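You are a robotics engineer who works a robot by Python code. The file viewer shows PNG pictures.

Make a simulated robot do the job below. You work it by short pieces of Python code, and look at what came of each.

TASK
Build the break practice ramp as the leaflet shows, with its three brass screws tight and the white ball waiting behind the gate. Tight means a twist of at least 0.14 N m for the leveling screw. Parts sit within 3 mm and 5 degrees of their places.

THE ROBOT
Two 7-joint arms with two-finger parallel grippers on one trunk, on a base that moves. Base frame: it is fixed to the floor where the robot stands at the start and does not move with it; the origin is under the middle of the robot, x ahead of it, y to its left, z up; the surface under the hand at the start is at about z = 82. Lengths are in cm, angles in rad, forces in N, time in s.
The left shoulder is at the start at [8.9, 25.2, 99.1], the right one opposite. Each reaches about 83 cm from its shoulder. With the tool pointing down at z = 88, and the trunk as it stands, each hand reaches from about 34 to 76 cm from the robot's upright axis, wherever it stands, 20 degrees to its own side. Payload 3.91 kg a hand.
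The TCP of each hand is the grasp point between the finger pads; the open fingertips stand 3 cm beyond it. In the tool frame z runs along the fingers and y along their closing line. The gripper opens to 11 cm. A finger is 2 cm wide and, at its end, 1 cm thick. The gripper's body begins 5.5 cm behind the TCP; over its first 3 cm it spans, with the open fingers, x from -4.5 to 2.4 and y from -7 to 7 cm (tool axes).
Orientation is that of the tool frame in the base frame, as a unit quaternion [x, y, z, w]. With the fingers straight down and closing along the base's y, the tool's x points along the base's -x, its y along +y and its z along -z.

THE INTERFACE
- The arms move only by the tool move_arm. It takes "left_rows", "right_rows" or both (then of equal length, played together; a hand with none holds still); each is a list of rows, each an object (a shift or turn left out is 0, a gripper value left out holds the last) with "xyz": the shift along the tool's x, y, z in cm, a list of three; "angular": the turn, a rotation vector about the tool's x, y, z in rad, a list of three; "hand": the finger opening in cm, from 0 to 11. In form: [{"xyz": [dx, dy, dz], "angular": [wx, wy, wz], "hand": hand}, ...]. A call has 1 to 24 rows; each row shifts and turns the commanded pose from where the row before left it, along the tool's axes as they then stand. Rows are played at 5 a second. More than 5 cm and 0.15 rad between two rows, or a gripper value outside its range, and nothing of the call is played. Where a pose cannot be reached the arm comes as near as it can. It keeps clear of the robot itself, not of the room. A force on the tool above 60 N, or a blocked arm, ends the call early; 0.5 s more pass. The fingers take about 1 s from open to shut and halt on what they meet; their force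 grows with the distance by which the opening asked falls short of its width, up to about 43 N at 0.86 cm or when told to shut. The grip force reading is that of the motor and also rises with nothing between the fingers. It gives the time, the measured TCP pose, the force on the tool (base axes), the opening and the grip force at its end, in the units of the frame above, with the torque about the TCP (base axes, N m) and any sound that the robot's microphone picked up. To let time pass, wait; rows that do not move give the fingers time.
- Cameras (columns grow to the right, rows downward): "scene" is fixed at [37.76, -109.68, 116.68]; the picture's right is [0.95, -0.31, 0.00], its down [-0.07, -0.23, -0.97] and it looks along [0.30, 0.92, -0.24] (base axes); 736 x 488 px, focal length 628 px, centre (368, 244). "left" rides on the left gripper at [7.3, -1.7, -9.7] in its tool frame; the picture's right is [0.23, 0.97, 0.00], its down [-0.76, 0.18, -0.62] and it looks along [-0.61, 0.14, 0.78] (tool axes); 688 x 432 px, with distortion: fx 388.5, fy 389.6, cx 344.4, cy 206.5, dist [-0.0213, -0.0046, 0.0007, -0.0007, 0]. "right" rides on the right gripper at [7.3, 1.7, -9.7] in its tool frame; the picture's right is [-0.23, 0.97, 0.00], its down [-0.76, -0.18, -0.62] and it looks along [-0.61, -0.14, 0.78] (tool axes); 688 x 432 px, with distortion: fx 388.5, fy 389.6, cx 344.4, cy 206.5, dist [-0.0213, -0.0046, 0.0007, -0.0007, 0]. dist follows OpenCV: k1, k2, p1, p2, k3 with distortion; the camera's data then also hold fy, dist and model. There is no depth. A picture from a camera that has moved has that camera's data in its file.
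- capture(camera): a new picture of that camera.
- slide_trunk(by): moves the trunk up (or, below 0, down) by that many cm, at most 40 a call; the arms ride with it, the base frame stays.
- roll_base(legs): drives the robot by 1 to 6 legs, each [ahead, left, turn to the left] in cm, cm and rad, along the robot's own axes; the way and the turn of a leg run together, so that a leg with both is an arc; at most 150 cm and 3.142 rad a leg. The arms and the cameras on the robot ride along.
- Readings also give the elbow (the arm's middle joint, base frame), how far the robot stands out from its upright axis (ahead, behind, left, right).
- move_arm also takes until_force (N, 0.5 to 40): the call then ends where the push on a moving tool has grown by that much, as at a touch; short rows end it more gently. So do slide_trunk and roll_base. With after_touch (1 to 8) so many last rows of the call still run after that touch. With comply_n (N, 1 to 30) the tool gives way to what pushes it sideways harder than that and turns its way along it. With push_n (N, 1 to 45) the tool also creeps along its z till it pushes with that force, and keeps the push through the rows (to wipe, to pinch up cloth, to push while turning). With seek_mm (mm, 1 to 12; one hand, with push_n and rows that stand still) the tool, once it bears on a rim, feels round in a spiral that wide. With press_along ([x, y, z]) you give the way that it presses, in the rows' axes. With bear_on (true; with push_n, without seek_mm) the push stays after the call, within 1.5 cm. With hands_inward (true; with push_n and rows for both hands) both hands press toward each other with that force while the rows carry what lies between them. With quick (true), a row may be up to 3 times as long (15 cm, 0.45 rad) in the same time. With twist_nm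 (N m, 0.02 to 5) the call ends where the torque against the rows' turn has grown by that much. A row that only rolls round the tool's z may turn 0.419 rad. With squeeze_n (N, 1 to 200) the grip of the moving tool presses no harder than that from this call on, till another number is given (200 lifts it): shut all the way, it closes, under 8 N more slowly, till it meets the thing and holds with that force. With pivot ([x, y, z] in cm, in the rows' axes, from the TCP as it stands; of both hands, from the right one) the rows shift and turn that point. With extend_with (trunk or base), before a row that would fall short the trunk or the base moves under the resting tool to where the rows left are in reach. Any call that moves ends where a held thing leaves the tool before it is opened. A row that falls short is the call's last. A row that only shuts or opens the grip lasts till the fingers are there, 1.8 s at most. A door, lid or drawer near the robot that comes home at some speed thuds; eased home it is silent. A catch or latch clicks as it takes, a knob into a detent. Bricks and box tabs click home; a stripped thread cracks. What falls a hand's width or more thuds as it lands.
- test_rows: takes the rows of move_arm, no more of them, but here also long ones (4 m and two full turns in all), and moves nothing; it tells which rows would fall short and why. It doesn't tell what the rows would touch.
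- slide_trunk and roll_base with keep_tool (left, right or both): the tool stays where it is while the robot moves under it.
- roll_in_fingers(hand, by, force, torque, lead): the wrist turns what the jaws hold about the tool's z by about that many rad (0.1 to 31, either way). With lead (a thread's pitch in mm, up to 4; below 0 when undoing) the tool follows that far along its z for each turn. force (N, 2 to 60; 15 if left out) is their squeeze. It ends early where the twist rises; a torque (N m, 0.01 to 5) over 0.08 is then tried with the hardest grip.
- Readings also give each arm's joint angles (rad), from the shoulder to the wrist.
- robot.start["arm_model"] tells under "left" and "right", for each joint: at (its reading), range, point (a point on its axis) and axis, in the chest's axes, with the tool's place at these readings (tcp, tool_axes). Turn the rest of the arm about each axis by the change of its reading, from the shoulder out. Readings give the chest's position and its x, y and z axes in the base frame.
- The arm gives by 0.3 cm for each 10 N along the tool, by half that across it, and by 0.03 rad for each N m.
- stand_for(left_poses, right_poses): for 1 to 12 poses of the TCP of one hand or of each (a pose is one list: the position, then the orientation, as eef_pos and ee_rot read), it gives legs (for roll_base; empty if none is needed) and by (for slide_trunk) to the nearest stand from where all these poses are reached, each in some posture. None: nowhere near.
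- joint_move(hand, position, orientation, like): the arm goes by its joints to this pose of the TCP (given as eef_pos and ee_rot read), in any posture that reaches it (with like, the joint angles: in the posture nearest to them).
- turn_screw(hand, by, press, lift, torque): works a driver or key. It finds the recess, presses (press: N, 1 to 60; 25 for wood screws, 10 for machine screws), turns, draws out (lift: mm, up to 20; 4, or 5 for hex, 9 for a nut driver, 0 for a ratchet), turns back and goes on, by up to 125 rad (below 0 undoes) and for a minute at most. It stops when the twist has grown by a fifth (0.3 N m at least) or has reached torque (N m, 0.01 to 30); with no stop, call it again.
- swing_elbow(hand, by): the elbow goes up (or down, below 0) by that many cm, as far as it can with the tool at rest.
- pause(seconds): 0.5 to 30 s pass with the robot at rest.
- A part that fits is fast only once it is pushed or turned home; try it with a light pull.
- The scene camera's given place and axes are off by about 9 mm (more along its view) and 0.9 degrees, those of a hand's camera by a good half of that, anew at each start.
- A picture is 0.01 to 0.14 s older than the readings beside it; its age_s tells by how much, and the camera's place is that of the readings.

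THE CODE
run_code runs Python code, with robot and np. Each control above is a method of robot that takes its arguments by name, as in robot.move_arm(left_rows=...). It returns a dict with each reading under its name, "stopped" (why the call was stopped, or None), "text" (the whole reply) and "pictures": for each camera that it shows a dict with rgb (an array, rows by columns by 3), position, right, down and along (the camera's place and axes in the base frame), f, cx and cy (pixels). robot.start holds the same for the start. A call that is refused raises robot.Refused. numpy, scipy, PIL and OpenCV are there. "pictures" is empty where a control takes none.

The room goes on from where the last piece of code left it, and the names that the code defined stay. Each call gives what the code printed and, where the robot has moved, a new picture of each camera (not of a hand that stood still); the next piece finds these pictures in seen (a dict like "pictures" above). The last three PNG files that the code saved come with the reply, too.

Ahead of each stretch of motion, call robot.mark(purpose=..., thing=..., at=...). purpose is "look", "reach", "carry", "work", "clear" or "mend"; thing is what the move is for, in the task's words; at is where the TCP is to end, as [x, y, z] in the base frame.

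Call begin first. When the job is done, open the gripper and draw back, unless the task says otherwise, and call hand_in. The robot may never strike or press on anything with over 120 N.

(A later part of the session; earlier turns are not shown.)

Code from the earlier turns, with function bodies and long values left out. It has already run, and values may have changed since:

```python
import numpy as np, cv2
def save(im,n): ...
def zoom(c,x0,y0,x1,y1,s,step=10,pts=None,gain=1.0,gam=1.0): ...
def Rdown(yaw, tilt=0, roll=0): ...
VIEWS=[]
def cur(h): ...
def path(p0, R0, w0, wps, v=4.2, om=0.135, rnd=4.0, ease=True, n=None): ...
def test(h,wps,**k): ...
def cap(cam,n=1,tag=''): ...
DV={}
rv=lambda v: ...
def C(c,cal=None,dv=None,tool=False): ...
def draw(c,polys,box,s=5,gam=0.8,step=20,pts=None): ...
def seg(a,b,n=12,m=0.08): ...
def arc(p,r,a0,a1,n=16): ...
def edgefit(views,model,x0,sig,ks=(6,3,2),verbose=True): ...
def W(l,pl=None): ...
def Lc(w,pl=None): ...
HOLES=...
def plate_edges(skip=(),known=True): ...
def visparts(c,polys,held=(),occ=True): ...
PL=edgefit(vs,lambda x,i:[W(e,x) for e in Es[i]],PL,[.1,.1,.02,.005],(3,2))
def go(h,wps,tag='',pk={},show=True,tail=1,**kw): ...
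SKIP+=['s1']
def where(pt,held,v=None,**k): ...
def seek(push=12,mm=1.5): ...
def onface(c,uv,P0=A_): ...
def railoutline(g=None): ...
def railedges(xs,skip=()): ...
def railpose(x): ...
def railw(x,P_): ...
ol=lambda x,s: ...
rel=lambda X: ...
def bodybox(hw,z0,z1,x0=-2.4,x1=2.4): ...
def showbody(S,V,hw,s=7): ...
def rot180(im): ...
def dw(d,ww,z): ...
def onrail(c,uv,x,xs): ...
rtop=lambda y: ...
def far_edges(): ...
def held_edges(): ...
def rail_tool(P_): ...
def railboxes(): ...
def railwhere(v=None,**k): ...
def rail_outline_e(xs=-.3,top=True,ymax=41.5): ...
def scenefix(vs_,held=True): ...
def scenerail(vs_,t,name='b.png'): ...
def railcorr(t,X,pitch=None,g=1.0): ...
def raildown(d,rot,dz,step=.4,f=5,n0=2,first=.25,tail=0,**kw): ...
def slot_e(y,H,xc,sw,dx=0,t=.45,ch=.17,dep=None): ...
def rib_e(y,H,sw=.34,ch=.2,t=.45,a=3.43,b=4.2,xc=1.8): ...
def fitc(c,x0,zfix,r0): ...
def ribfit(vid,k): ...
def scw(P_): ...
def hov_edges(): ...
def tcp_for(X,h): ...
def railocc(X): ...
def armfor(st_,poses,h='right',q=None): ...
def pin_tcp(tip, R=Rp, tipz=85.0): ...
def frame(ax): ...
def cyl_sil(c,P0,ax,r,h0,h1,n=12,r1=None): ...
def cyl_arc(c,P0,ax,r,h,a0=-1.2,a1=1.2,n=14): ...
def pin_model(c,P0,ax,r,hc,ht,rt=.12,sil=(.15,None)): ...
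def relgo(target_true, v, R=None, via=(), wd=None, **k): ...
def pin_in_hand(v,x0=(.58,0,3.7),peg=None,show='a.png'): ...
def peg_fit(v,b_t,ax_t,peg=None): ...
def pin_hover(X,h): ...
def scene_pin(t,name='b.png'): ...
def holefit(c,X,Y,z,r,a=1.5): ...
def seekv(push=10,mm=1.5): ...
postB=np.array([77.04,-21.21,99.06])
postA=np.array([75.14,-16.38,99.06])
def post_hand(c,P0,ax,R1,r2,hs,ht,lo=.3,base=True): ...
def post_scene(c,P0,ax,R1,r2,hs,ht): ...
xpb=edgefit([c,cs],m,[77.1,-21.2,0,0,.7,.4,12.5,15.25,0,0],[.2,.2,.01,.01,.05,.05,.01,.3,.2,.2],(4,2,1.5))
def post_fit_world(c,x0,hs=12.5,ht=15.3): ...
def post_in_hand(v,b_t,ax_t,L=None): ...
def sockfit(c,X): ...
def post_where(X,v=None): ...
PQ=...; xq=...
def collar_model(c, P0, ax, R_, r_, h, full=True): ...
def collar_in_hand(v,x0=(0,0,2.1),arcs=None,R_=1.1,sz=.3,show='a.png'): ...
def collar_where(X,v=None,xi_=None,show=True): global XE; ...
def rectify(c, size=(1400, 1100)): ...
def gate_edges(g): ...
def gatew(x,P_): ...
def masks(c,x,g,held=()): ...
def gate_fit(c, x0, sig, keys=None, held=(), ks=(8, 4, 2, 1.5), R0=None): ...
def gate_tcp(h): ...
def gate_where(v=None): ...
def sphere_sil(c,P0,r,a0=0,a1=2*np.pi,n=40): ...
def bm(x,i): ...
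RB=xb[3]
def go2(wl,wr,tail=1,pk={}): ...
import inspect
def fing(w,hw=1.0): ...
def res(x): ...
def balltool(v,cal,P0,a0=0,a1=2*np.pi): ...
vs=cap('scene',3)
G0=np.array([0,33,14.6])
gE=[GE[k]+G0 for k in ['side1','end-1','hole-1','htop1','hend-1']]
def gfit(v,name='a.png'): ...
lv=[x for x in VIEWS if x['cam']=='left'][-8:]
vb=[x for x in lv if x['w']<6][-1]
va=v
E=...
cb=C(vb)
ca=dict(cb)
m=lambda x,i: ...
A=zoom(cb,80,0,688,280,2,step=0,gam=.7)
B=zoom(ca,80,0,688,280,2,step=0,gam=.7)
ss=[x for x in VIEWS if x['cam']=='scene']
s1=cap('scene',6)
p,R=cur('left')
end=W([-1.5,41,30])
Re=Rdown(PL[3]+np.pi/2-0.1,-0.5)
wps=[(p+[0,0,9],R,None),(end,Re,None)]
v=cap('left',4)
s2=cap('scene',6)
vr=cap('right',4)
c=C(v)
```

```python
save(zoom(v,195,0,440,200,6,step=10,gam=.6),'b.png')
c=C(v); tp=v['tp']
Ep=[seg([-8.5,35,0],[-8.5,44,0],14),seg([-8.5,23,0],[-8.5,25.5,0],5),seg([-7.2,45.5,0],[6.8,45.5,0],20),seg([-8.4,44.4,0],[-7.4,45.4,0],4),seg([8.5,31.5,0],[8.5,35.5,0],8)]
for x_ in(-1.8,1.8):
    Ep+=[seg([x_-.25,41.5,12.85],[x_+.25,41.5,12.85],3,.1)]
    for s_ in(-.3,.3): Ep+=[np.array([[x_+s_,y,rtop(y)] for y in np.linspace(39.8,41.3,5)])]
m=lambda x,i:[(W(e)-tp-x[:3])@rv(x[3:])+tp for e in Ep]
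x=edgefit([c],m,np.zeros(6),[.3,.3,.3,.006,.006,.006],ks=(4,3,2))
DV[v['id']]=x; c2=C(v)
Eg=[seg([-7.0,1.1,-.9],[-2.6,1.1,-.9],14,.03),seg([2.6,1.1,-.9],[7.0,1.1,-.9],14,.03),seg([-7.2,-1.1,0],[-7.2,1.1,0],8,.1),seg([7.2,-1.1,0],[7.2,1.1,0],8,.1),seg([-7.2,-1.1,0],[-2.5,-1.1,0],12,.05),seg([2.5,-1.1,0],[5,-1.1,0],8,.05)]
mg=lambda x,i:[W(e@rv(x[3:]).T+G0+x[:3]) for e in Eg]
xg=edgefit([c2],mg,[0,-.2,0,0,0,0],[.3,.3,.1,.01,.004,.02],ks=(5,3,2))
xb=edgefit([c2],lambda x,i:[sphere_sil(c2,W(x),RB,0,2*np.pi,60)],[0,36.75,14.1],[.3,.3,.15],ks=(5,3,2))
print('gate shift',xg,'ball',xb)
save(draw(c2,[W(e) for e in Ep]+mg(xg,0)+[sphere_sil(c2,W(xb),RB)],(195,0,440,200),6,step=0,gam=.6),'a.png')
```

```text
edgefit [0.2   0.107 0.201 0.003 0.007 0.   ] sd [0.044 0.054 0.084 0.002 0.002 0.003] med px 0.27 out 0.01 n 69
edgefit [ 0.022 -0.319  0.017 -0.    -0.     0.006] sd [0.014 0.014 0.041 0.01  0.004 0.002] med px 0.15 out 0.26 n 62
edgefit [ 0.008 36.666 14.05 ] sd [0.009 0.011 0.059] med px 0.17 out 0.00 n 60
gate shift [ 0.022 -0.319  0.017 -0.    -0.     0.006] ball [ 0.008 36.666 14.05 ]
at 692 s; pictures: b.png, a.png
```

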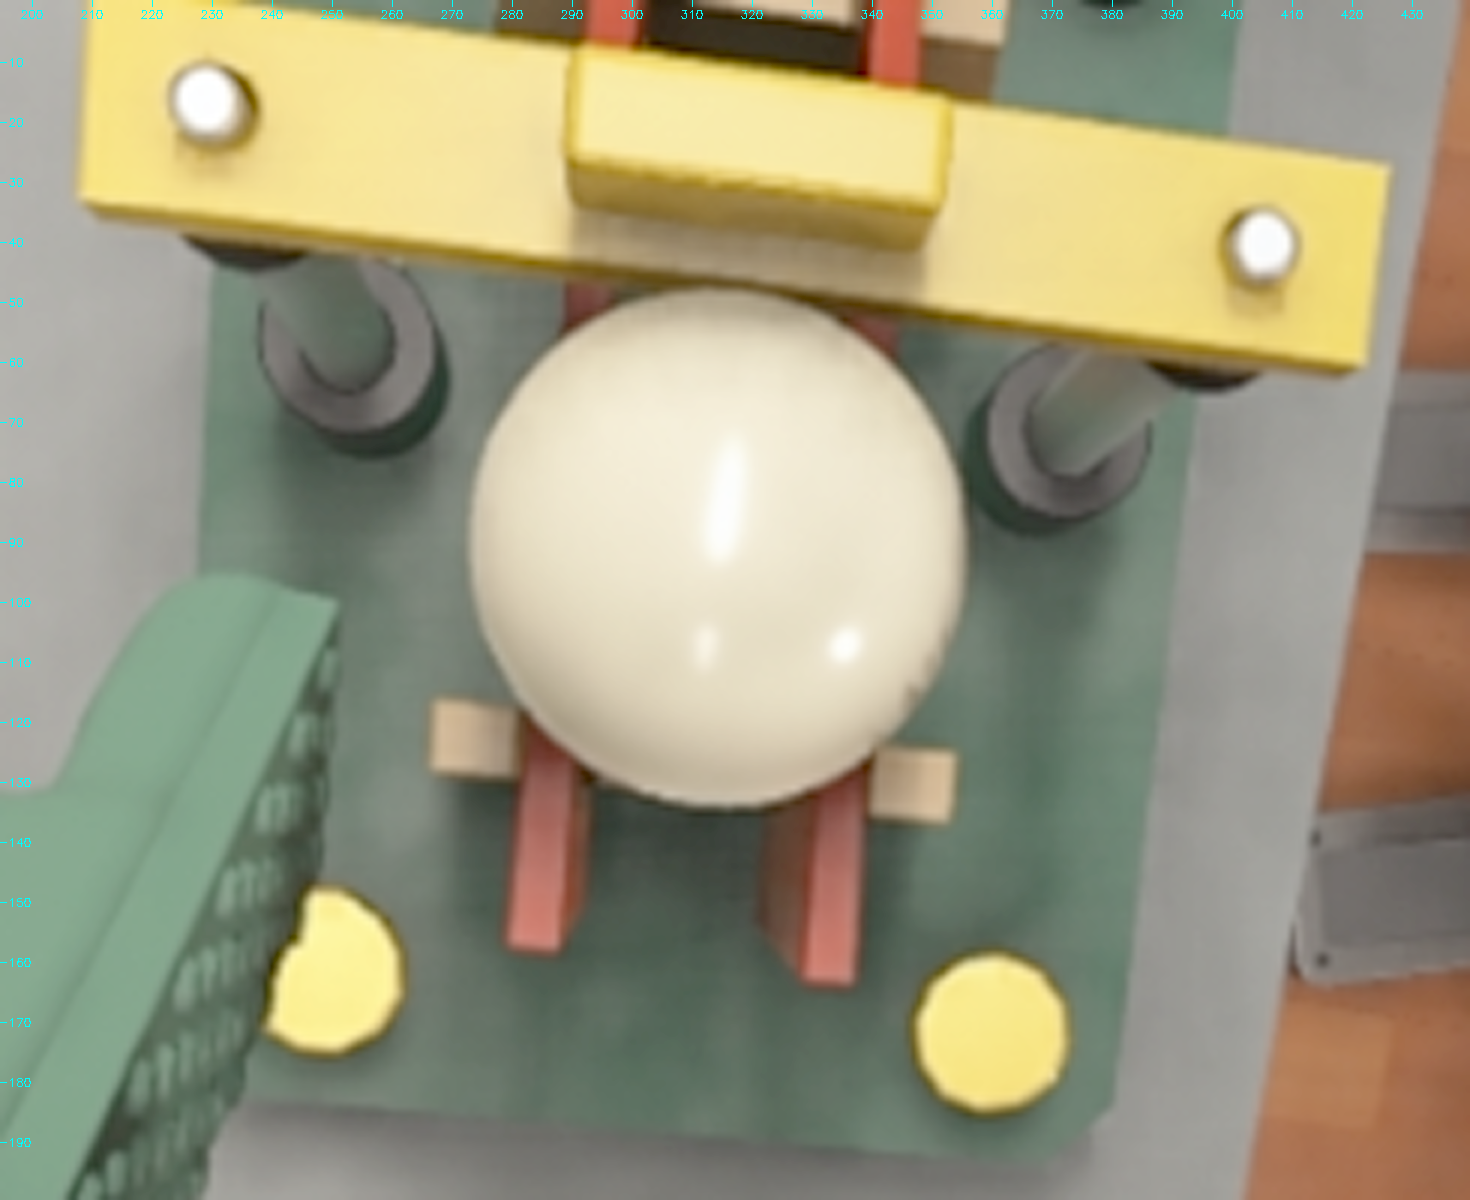

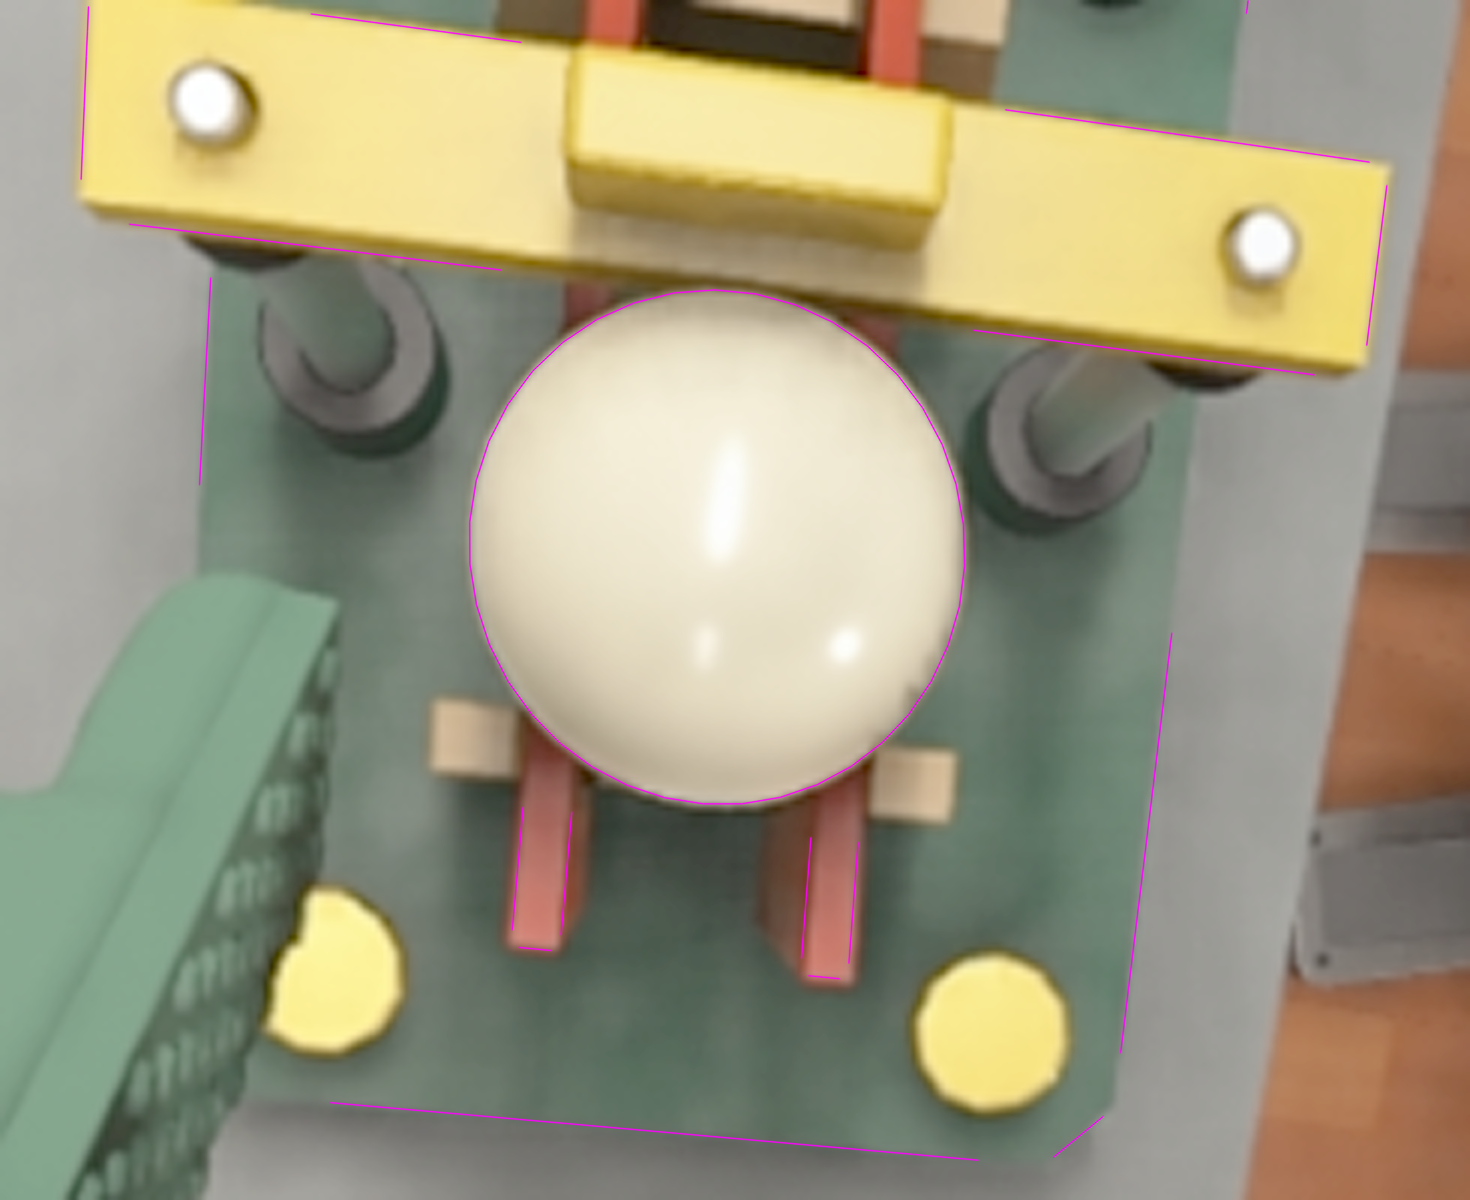

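```python
import types
g=globals()
print([k for k,x in g.items() if not k.startswith('_') and not isinstance(x,(types.FunctionType,types.ModuleType))])
print(HOLES)
print([(x['id'],x['cam'],x.get('tag'),x.get('w'),None if 'tp' not in x else list(np.round(Lc(x['tp']),1))) for x in VIEWS[145:192] if x['cam']=='right'])
```

```text
['robot', 'seen', 'P', 'k', 'v', 'Rot', 'S0', 'R0', 'L0', 'n', 'a', 'b', 'uv', 'z', 'TH', 'sets', 'AM', 'qR', 'qL', 'PT', 'tasks', 't0', 'st', 'out', 'p', 'ys', 'mir', 'seedsR', 'Slerp', 'PchipInterpolator', 'ST', 'VIEWS', 'LAST', 'ACT', 'WCMD', 'BR', 'BL', 'e', 'nrm', 'B', 't', 'pl', 'Rl', 'c', 'r', 'rr', 'h', 'park', 'th', 'w', 'q2R', 'T2', 'd', 'u', 'r_', 'STA', 'tl', 'R', 'q', 'y', 'q_', 'Rc', 'R1', 'S1', 'MNOM', 'CAL', 'DV', 'OBS', 'PTS', 'EXTRA', 'lil_matrix', 'R2', 'names', 'pp', 'R3', 'S2', 'ct', 'ft', 'fw', 'XP', 'FOBS', 'sx', 'sy', 'A', 'wp', 'R4', 'S3', 'uvs', 'YS', 'R5', 'H', 'R6', 'S4', 'im', 'hp', 'hr', 'tp', 'tR', 'tip', 'p1', 'R7', 'S5', 'O', 'PL', 'SL', 'HOLES', 'OCC', 'SKIP', 'vs', 'hs', 'Es', 'HS', 'dl', 'rows', 'z0', 'z1', 'S6', 'S7', 'xb', 'ZT', 'R8', 'E', 's', 'rr_', 'i', 'top', 'Cc', 'yaw', 'pts', 'Y2', 'xc', 'z_a', 'R9', 'S8', 'ax', 'Lv', 'YL', 'R10', 'S9', 'L1', 'el', 'wr', 'polys', 'dz', 'cp', 'x', 'LV', 'R11', 'HL', 'R12', 'xl', 'hh', 'lb', 'd0', 'X', 'S10', 'T_', 'R13', 'S11', 'cs', 'cr', 'pairs', 'Q', 'cal_old', 'place', 'HT', 'xT', 'g', 'R14', 'S12', 'D0', 'x0', 'xr', 'RS', 'tb', 'tgt', 'R15', 'rot', 'R16', 'xr2', 'RK', 'RIB', 'x2', 'ok', 'x3', 'x4', 'tab', 'slot', 'x5', 'XE', 'c2', 'c3', 'A_', 'B_', 'T1', 'T2_', 'yawR', 'RS_', 'o', 'xN', 'xF', 'El', 'Ew', 'Rg', 'Rs', 'Sx', 'Lx', 'g_', 'sat', 'v0', 'col', 'j', 'vr', 'YR', 'p0', 'wps', 'Rr', 'gN', 'VPRE', 'tg', 'VG', 'P_GRIP', 'w0', 'zoff', 'pk', 'RR', 'VL', 'xh', 'xF2',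 'nm', 'xs', 'xf', 'xn0', 'xn', 'RT', 'RIBS', 'OCC0', 'tm', 'd_', 'rot_', 'Fs', 'Ts', 'sc', 'vid', 'E0', 'HE', 's1', 's2', 'l1', 'FIX', 'XE_rib', 'BASE', 'tt', 'wa', 'wb', 'd00', 'Ef', 'Eb', 'ids', 'ims', 'RHO', 'Rf', 'upv', 'bF', 'gF', 'hov', 'g2', 'VG2', 'RT1', 'R0_', 'yaw0', 't_', 'R_', 'Rs2', 'Rm', 'YP', 'P_', 'poses', 'st_', 'Rp', 'pinB', 'pinA', 'gB', 'RAILTOP', 'ZS', 'xB', 'v1', 'vg', 'Rq', 'hv', 'xp', 'PP', 'tpg', 'tRg', 'cg', 'xg', 'b_t', 'ax_t', 'PINBOX', 'xA', 'gA', 'VA_hover', 'pt', 'Eh', 'postB', 'postA', 'Rv', 'VPB', 'xpb', 'gP', 'Em', 'Rk', 'POSTBOX', 'xq', 'PQ', 'Eq', 'P0', 'VPA', 'col1', 'col2', 'VC1', 'cands', 'cc', 'cs_', 'hb', 'gC', 'xi', 'COLBOX', 'XE0', 'Pc', 'cw', 'VBALL', 'gv', 'vv', 'y0', 'g0', 'xg0', 'gvs', 'x_', 'it', 'MS', 'XG', 'GG', 'gG', 'x1', 'ct_', 'x2_', 'GT', 'Rt', 'GBOX', 'bv', 'B0', 'BALL', 'RB', 'c_', 'h_', 's_', 'YB', 'Rb', 'Rn', 'gBall', 'wl', 'pr', 'Rr_', 'rl', 'vl', 'obs', 'P3', 'obs2', 'P32', 'cal0', 'calL', 'b0', 'GE', 'G0', 'gE', 'rails', 'pe', 'steps', 'lv', 'vb', 'va', 'cb', 'ca', 'ss', 'end', 'Re', 'Ep', 'Eg']
{'pinN': (-5.8, 0, 0.42), 'pinF': (5.8, 0, 0.42), 'h3': (-6.6, 7.5, 0.318), 'h1': (-5.8, 43.0, 0.318), 'h2': (5.8, 43, 0.318), 'pocket': (-6, 24.1, 1.35)}
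[(145, 'right', '', 1.22, [np.float64(-6.0), np.float64(-0.8), np.float64(6.1)]), (146, 'right', '', 1.22, [np.float64(-6.0), np.float64(-0.7), np.float64(5.8)]), (147, 'right', '', 1.22, [np.float64(-5.8), np.float64(-0.6), np.float64(5.4)]), (148, 'right', '', 1.22, [np.float64(-5.8), np.float64(-0.7), np.float64(4.0)]), (149, 'right', '', 3.41, [np.float64(18.3), np.float64(-5.5), np.float64(18.9)]), (151, 'right', '', 3.41, [np.float64(18.2), np.float64(-5.9), np.float64(11.2)]), (152, 'right', '', 1.32, [np.float64(18.2), np.float64(-5.9), np.float64(11.2)]), (153, 'right', '', 1.32, [np.float64(-5.8), np.float64(32.9), np.float64(17.0)]), (155, 'right', '', 1.32, [np.float64(-5.9), np.float64(33.1), np.float64(16.2)]), (156, 'right', '', 1.32, [np.float64(-5.7), np.float64(32.9), np.float64(11.7)]), (157, 'right', '', 1.32, [np.float64(-5.8), np.float64(33.0), np.float64(11.5)]), (158, 'right', '', 3.42, [np.float64(18.6), np.float64(-0.7), np.float64(18.8)]), (160, 'right', '', 3.42, [np.float64(18.3), np.float64(-0.6), np.float64(10.9)]), (161, 'right', '', 1.31, [np.float64(18.5), np.float64(-0.6), np.float64(11.0)]), (162, 'right', '', 1.31, [np.float64(5.7), np.float64(33.0), np.float64(16.4)]), (164, 'right', '', 1.31, [np.float64(5.9), np.float64(32.7), np.float64(16.1)]), (165, 'right', '', 1.31, [np.float64(5.8), np.float64(32.9), np.float64(11.1)]), (166, 'right', '', 1.31, [np.float64(5.8), np.float64(32.9), np.float64(11.1)]), (168, 'right', '', 4.2, [np.float64(13.9), np.float64(8.8), np.float64(4.6)]), (169, 'right', '', 4.2, [np.float64(14.1), np.float64(8.9), np.float64(1.3)]), (170, 'right', '', 1.97, [np.float64(14.0), np.float64(9.3), np.float64(1.2)]), (171, 'right', '', 1.96, [np.float64(-5.7), np.float64(32.8), np.float64(20.5)]), (173, 'right',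 '', 1.96, [np.float64(-5.9), np.float64(33.0), np.float64(19.0)]), (174, 'right', '', 1.96, [np.float64(-5.7), np.float64(33.1), np.float64(18.6)]), (175, 'right', '', 1.96, [np.float64(-5.8), np.float64(33.1), np.float64(18.7)]), (176, 'right', '', 1.96, [np.float64(-6.0), np.float64(33.3), np.float64(15.9)]), (177, 'right', '', 4.14, [np.float64(24.1), np.float64(10.7), np.float64(5.1)]), (178, 'right', '', 3.79, [np.float64(24.3), np.float64(10.3), np.float64(1.0)]), (179, 'right', '', 2.07, [np.float64(24.3), np.float64(10.4), np.float64(1.1)]), (180, 'right', '', 2.07, [np.float64(5.9), np.float64(32.7), np.float64(19.2)]), (181, 'right', '', 2.07, [np.float64(5.7), np.float64(32.8), np.float64(18.7)]), (182, 'right', '', 2.07, [np.float64(5.8), np.float64(32.8), np.float64(15.7)]), (183, 'right', '', 3.23, [np.float64(24.1), np.float64(-8.9), np.float64(6.5)]), (184, 'right', '', 2.81, [np.float64(24.1), np.float64(-9.0), np.float64(2.2)]), (185, 'right', '', 1.04, [np.float64(24.1), np.float64(-8.9), np.float64(2.3)]), (186, 'right', '', 1.04, [np.float64(-1.0), np.float64(33.2), np.float64(20.3)]), (188, 'right', '', 1.04, [np.float64(-1.2), np.float64(33.0), np.float64(19.8)]), (189, 'right', '', 1.04, [np.float64(-1.2), np.float64(32.9), np.float64(18.0)])]
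at 692 s; pictures: none, as the robot has not moved
```

```python
print('postA',postA,'postB',postB,'PQ',PQ,'xq',xq,'xpb',xpb)
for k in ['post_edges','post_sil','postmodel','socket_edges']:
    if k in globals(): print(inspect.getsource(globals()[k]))
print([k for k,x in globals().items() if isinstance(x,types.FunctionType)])
# leaflet finished picture, best stored views
save(np.hstack([zoom(VIEWS[189],280,210,440,300,5,step=0,gam=.8)]),'a.png')
save(zoom(VIEWS[196],0,0,190,210,5,step=0,gam=.8),'b.png')
save(zoom(v,60,80,150,215,8,step=0,gam=.8),'c.png')
```

```text
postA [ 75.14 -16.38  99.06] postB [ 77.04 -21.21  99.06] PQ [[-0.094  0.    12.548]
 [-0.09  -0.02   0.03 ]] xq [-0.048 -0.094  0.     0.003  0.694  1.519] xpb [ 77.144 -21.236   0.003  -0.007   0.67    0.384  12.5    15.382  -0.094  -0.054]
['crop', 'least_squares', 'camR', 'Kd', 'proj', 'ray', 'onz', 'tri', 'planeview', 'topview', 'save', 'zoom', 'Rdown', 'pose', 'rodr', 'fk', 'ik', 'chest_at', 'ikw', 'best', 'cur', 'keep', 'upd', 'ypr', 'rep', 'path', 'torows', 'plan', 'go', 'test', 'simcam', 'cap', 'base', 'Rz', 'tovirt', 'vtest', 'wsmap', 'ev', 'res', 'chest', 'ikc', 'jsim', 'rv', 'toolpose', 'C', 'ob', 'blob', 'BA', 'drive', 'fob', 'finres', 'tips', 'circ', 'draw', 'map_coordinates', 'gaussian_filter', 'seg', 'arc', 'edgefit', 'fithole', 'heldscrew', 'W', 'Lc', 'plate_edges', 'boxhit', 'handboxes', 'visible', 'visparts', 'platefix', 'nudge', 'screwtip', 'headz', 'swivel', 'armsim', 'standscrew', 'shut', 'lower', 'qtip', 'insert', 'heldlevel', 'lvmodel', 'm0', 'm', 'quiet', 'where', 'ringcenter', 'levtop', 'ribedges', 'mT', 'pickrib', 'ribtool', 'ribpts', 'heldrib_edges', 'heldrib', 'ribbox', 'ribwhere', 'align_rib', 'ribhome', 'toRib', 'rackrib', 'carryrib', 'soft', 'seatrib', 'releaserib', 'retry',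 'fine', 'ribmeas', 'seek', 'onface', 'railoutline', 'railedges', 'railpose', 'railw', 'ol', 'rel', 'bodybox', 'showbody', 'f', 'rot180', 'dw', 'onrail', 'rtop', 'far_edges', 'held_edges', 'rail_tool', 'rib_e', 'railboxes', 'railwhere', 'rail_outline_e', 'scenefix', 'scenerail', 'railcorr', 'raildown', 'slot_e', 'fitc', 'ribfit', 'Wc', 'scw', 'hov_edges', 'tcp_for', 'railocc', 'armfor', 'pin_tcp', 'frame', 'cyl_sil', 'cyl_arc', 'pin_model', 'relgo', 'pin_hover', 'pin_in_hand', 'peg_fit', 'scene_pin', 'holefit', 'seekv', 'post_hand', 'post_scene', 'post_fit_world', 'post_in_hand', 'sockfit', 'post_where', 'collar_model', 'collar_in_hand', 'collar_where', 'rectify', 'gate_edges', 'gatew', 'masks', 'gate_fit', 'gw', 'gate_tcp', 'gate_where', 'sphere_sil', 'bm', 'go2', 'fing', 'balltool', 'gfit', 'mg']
at 692 s; pictures: a.png, b.png, c.png
```

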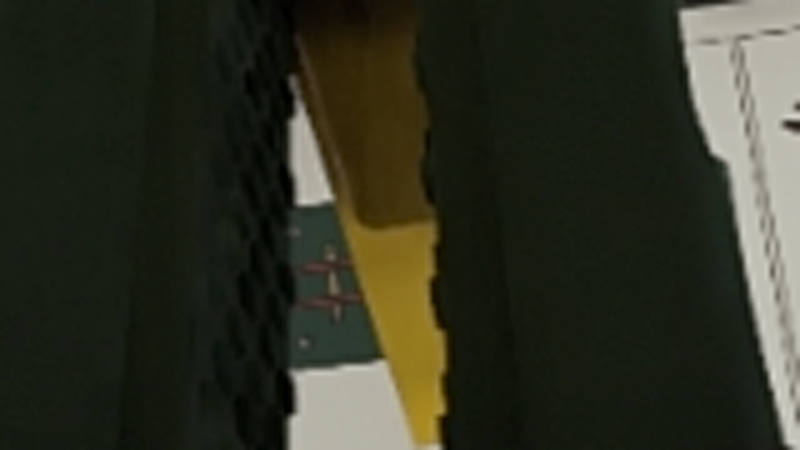

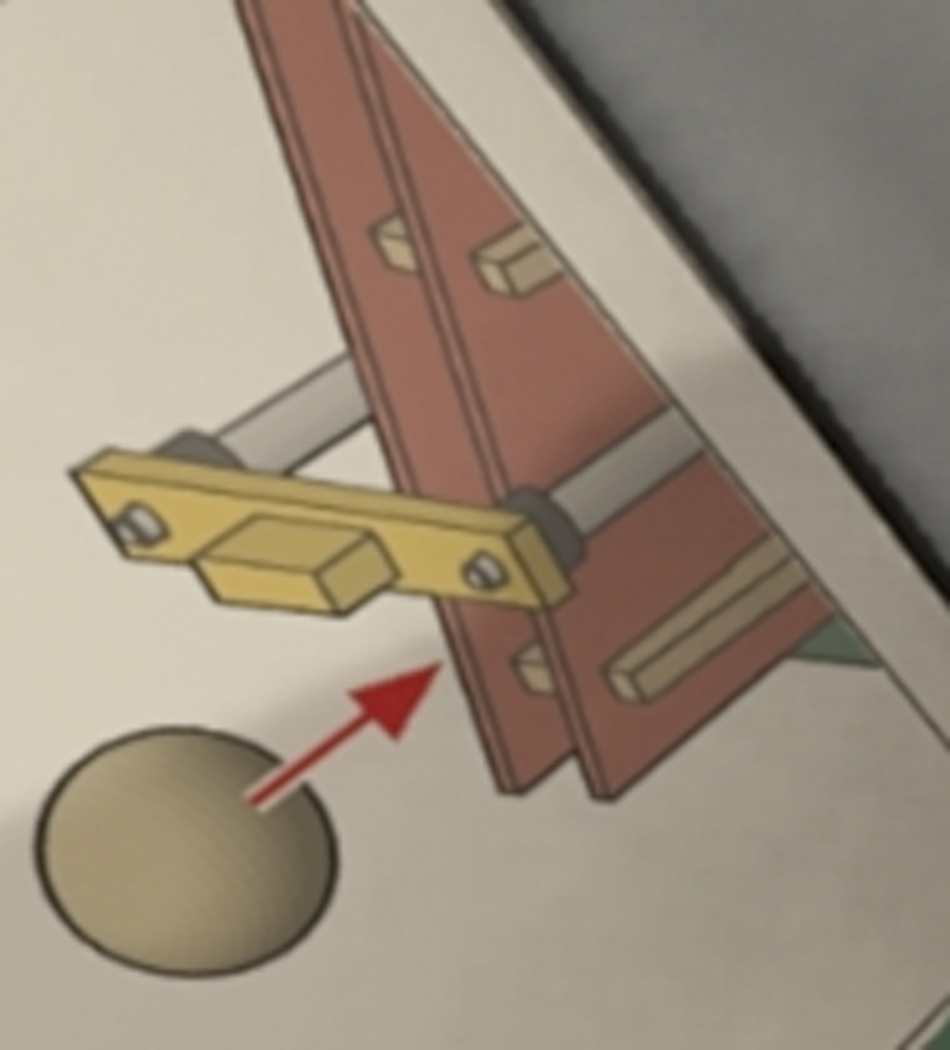

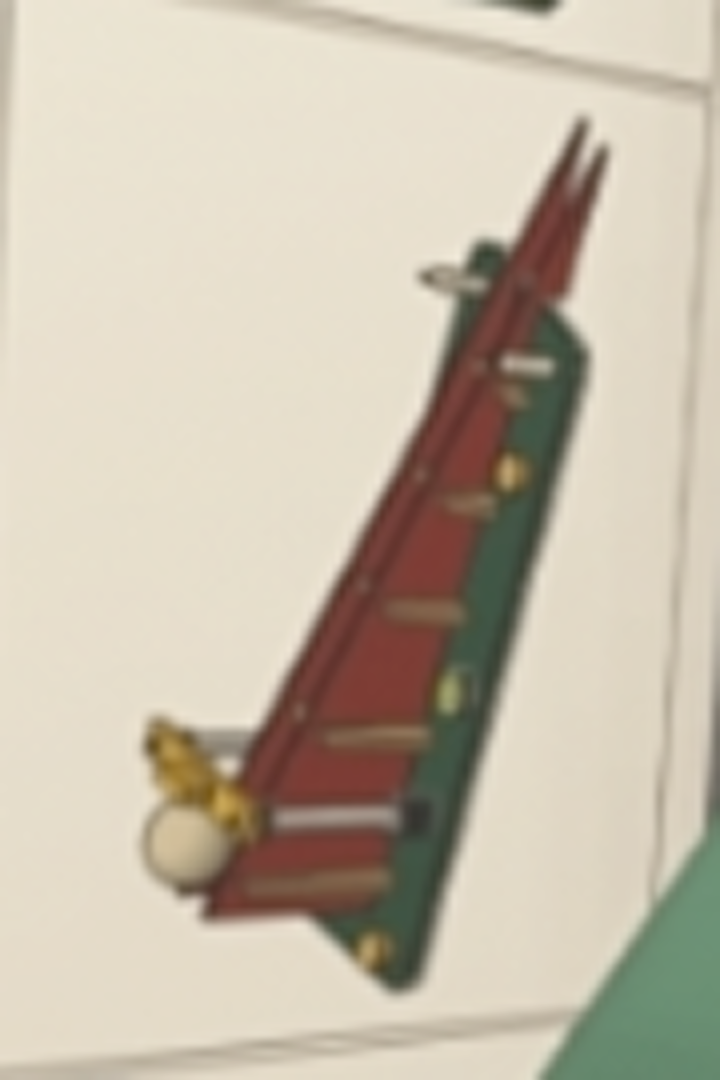

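```python
v=cap('left',8); DV.pop(v['id'],None); c=C(v); tp=v['tp']
print('camera local',Lc(c['position']))
def mod(x,i):
    rs,zs,rb,dy,dx,yaw_,rsc,zsc=x[6:14]
    E=list(Ep[:5])
    E+=[arc([5.8,33,zs],rs,np.radians(-20),np.radians(150),16)if 0 else arc([5.8,33,zs],rs,np.radians(10),np.radians(200),18),
        arc([-5.8,33,zs],rs,np.radians(-20),np.radians(170),18),
        arc([5.8,33,0],rs,np.radians(80),np.radians(190),12),arc([-5.8,33,0],rs,np.radians(0),np.radians(100),12),
        arc([-5.8,43,zsc],rsc,0,2*np.pi*23/24,24),arc([5.8,43,zsc],rsc,np.radians(90),np.radians(260),12)]
    Rg_=rv(np.array([0,0,yaw_]))
    E+=[e@Rg_.T+G0+[dx,dy,0] for e in Eg]
    E+=[arc([sx_*5.8+x[14],33+x[15],15.1],x[16],np.radians(180),np.radians(360),10) for sx_ in(-1,1)]
    return [(W(e)-tp-x[:3])@rv(x[3:6])+tp for e in E]
x0=[.2,.1,.2,.003,.007,0, 1.52,3.0,0,-.28,0,0,1.3,1.6,0,-.25,.4]
sg=[.2,.2,.2,.005,.005,.005, .05,.2,.1,.2,.2,.01,.1,.3,.2,.2,.05]
x=edgefit([c],mod,x0,sg,ks=(3,2,1.5))
save(draw(c,mod(x,0),(195,0,440,200),6,step=0,gam=.6),'a.png')
```

```text
camera local [ 0.415 39.43  41.97 ]
edgefit [ 0.188  0.105  0.235  0.003  0.007 -0.003  1.407  3.214  0.    -0.337 -0.008  0.002  1.32   1.725  0.03  -0.259  0.323] sd [0.088 0.093 0.038 0.003 0.003 0.001 0.014 0.095 0.1   0.044 0.039 0.002 0.013 0.112 0.042 0.055 0.022] med px 0.18 out 0.03 n 221
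at 692 s; pictures: a.png
```

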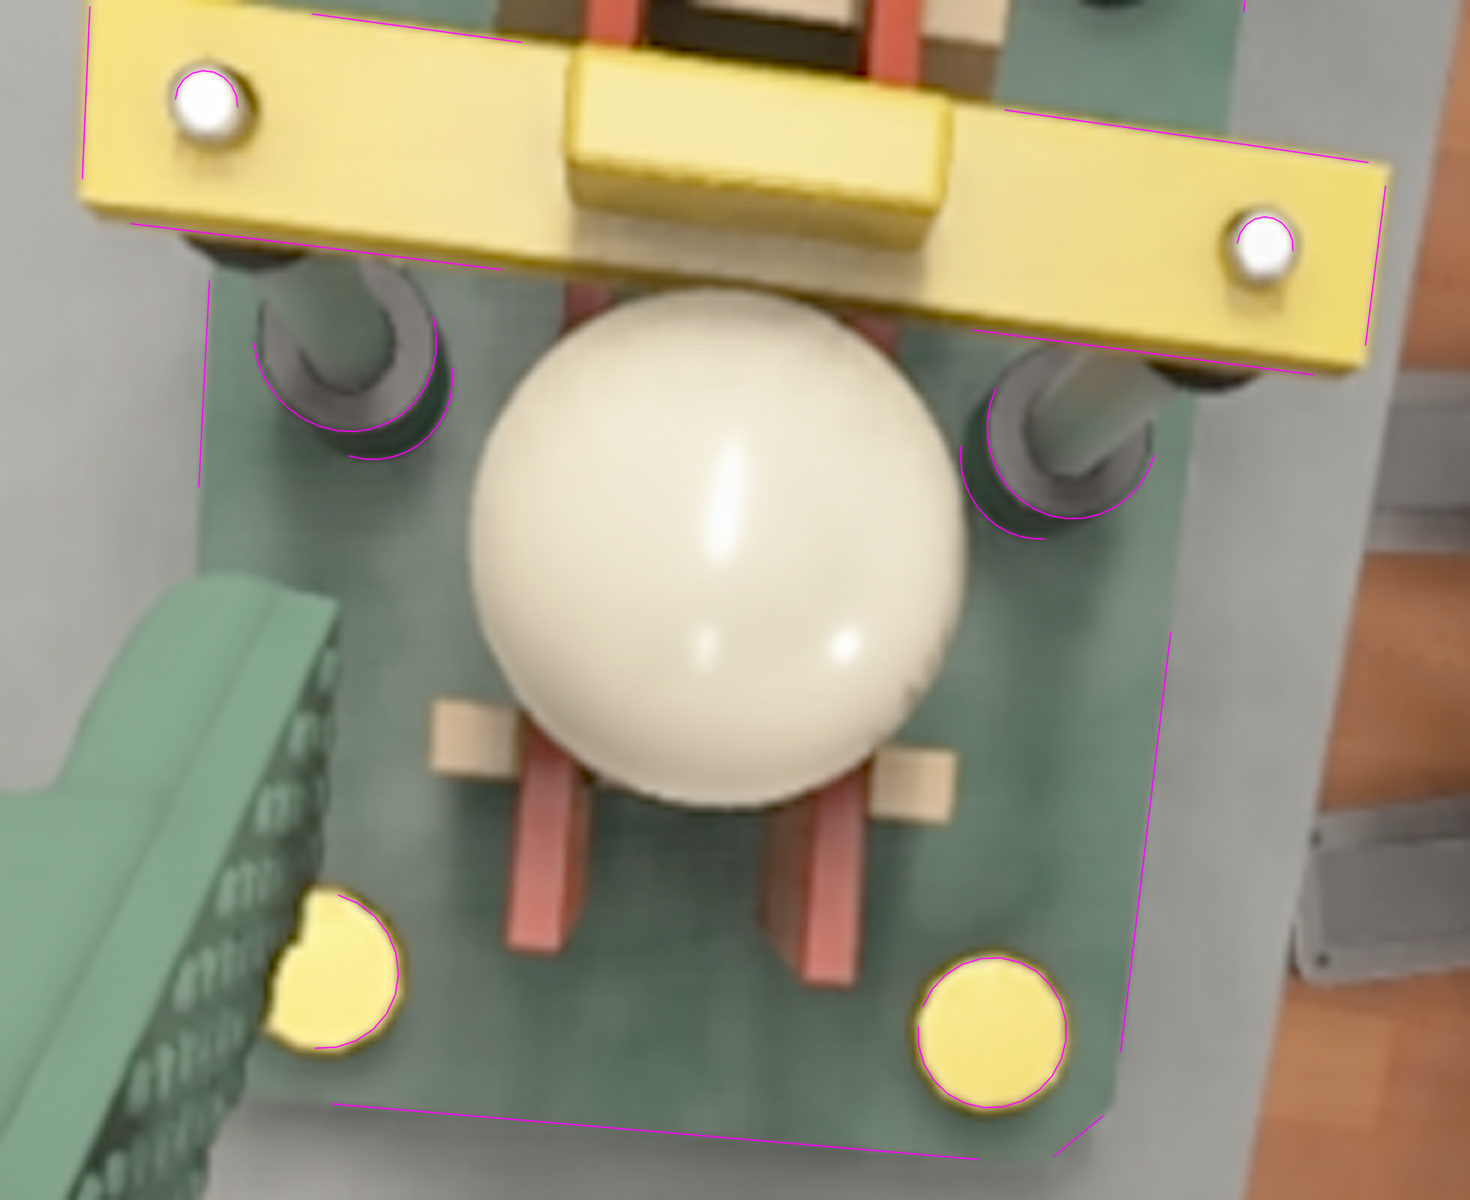

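```python
ids_=[197,199,200,201,v['id']]
for i in ids_: DV.pop(i,None)
VV=[VIEWS[i] for i in ids_]; CC=[C(x) for x in VV]
gA_=[seg([-7.0,1.1,0],[-2.6,1.1,0],14,.03),seg([2.6,1.1,0],[6.6,1.1,0],14,.03),seg([-7.2,-1.1,0],[-7.2,1.1,0],8,.1)]
gB_=gA_+[seg([7.2,0.5,0],[7.2,1.1,0],4,.1),seg([-7.2,-1.1,-.9],[-2.8,-1.1,-.9],12,.05)]
def feats(i,rs,zs,rsc,zsc):
    if i==0: return [seg([8.5,40,0],[8.5,44,0],8),seg([8.4,44.4,0],[7.5,45.3,0],4),seg([-8.5,41,0],[-8.5,44,0],6),arc([5.8,43,zsc],rsc,np.radians(-150),np.radians(50),16)],gA_
    if i in(1,2): return [seg([8.5,40.5,0],[8.5,44,0],8),seg([8.4,44.4,0],[7.5,45.3,0],4),arc([5.8,43,zsc],rsc,np.radians(-80),np.radians(50),12)],gB_
    if i==3: return [seg([8.5,39.5,0],[8.5,43,0],8)],gB_
    return list(Ep[:5])+[arc([5.8,33,zs],rs,np.radians(10),np.radians(200),18),arc([-5.8,33,zs],rs,np.radians(-20),np.radians(170),18),
        arc([5.8,33,0],rs,np.radians(80),np.radians(190),12),arc([-5.8,33,0],rs,np.radians(0),np.radians(100),12),
        arc([-5.8,43,zsc],rsc,0,2*np.pi*23/24,24),arc([5.8,43,zsc],rsc,np.radians(90),np.radians(260),12)],Eg
def mod(x,i):
    cal=x[:6]; off=x[6:9]; rs,zs,rsc,zsc=x[9:13]; gx,gy0,gy1,gz,yw,sc_=x[13:19]; k=min(i,2) if i<4 else 3; d=x[19+6*k:25+6*k]
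    F,G=feats(i,rs,zs,rsc,zsc)
    E=F+[(e*[sc_,1,1])@rv(np.array([0,0,yw])).T+G0+[gx,gy0 if i<3 else gy1,gz] for e in G]
    vv=VV[i]; tp,tR=vv['tp'],vv['tR']; cp=CC[i]['position']
    if i==3: 
        tp2=VV[2]['tp']; d=d.copy(); d[:3]=d[:3]+tp2-tp
    out=[]
    for e in E:
        P_=(W(e)+off-tp-d[:3])@rv(d[3:])+tp
        out.append((P_-cp-tR@cal[:3])@rv(tR@cal[3:])+cp)
    return out
x0=np.r_[np.zeros(6),-.15,-.06,-.1,1.4,3.0,1.33,1.7,0,0,-.22,0,0,1,np.zeros(24)]
sg=np.r_[[.15]*3,[.005]*3,[.15]*3,.02,.05,.05,.15,.15,.2,.2,.08,.01,.004,([.08]*3+[.002]*3)*4]
np.set_printoptions(linewidth=200)
x=edgefit(CC,mod,x0,sg,ks=(6,3,2,1.5))
print('gate X %.2f, Y before %.3f, after %.3f, z %.2f'%tuple(x[13:17]))
save(np.vstack([draw(CC[i],mod(x,i),(100,0,688,200),2,step=0,gam=.7) for i in(0,2,4)]),'a.png')
```

```text
edgefit [ 0.078  0.011 -0.1   -0.004 -0.004 -0.001 -0.177 -0.026 -0.095  1.39   3.042  1.317  1.702 -0.035 -0.082 -0.293  0.139  0.001  0.998  0.022 -0.025 -0.001 -0.001  0.001  0.001  0.043 -0.043  0.014
  0.001  0.     0.001 -0.05  -0.006 -0.023  0.    -0.    -0.    -0.008  0.065  0.008  0.    -0.001 -0.001] sd [0.103 0.114 0.101 0.002 0.003 0.002 0.112 0.104 0.098 0.012 0.046 0.009 0.037 0.036 0.04  0.04  0.046 0.002 0.002 0.047 0.042 0.047 0.001 0.002 0.001 0.042 0.042 0.043 0.001 0.001 0.001 0.042 0.042
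 0.043 0.001 0.001 0.001 0.054 0.058 0.055 0.002 0.001 0.001] med px 0.14 out 0.01 n 480
gate X -0.03, Y before -0.082, after -0.293, z 0.14
at 692 s; pictures: a.png
```

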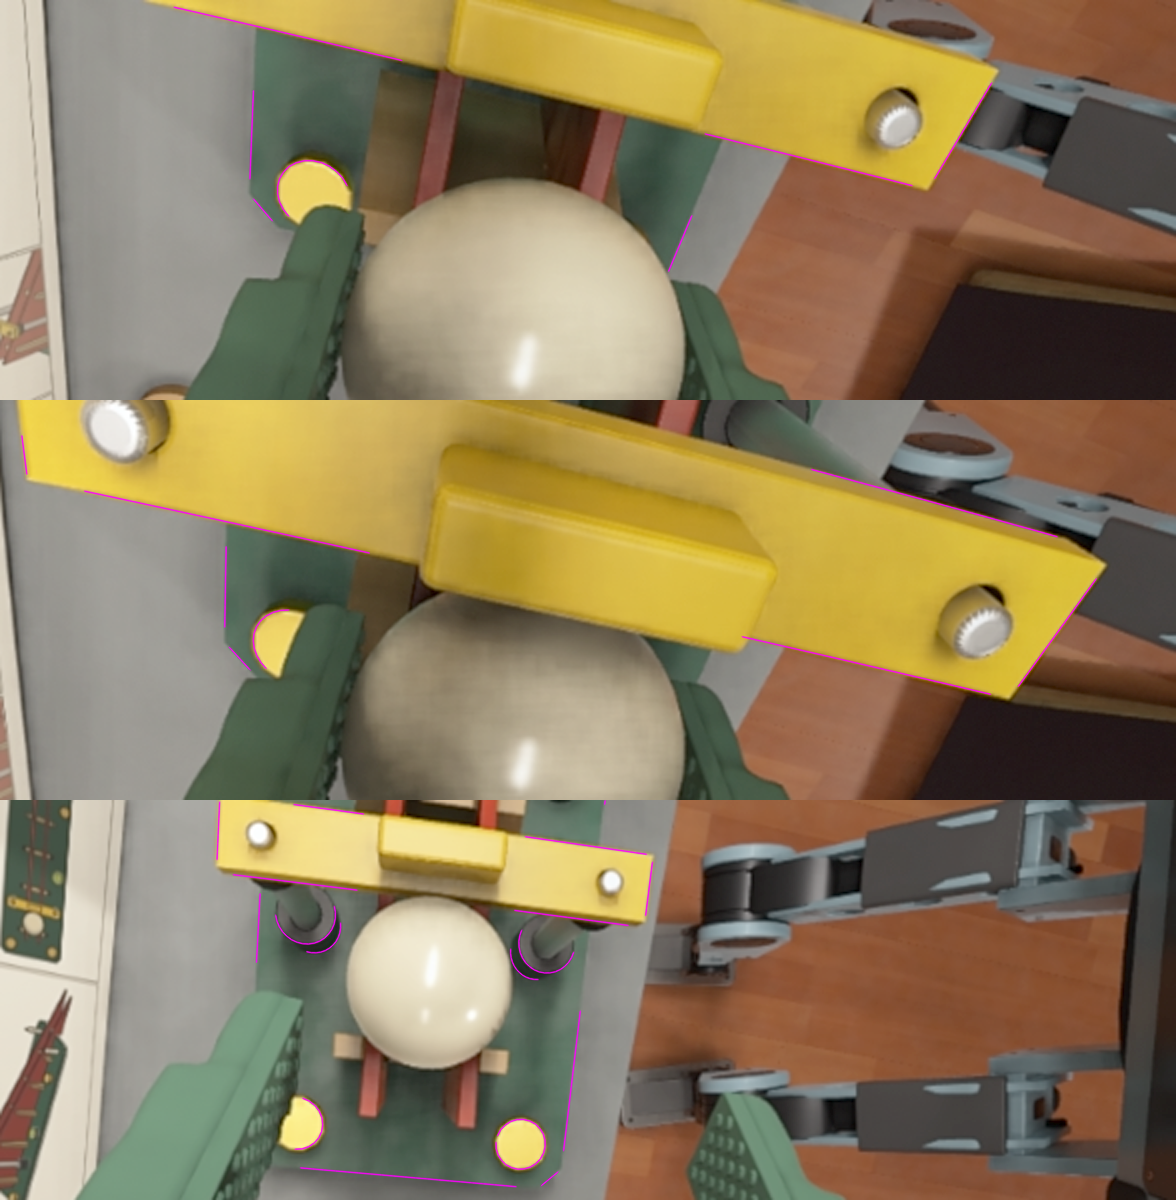

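Request:
hand_in()

```text
Handed in.
```

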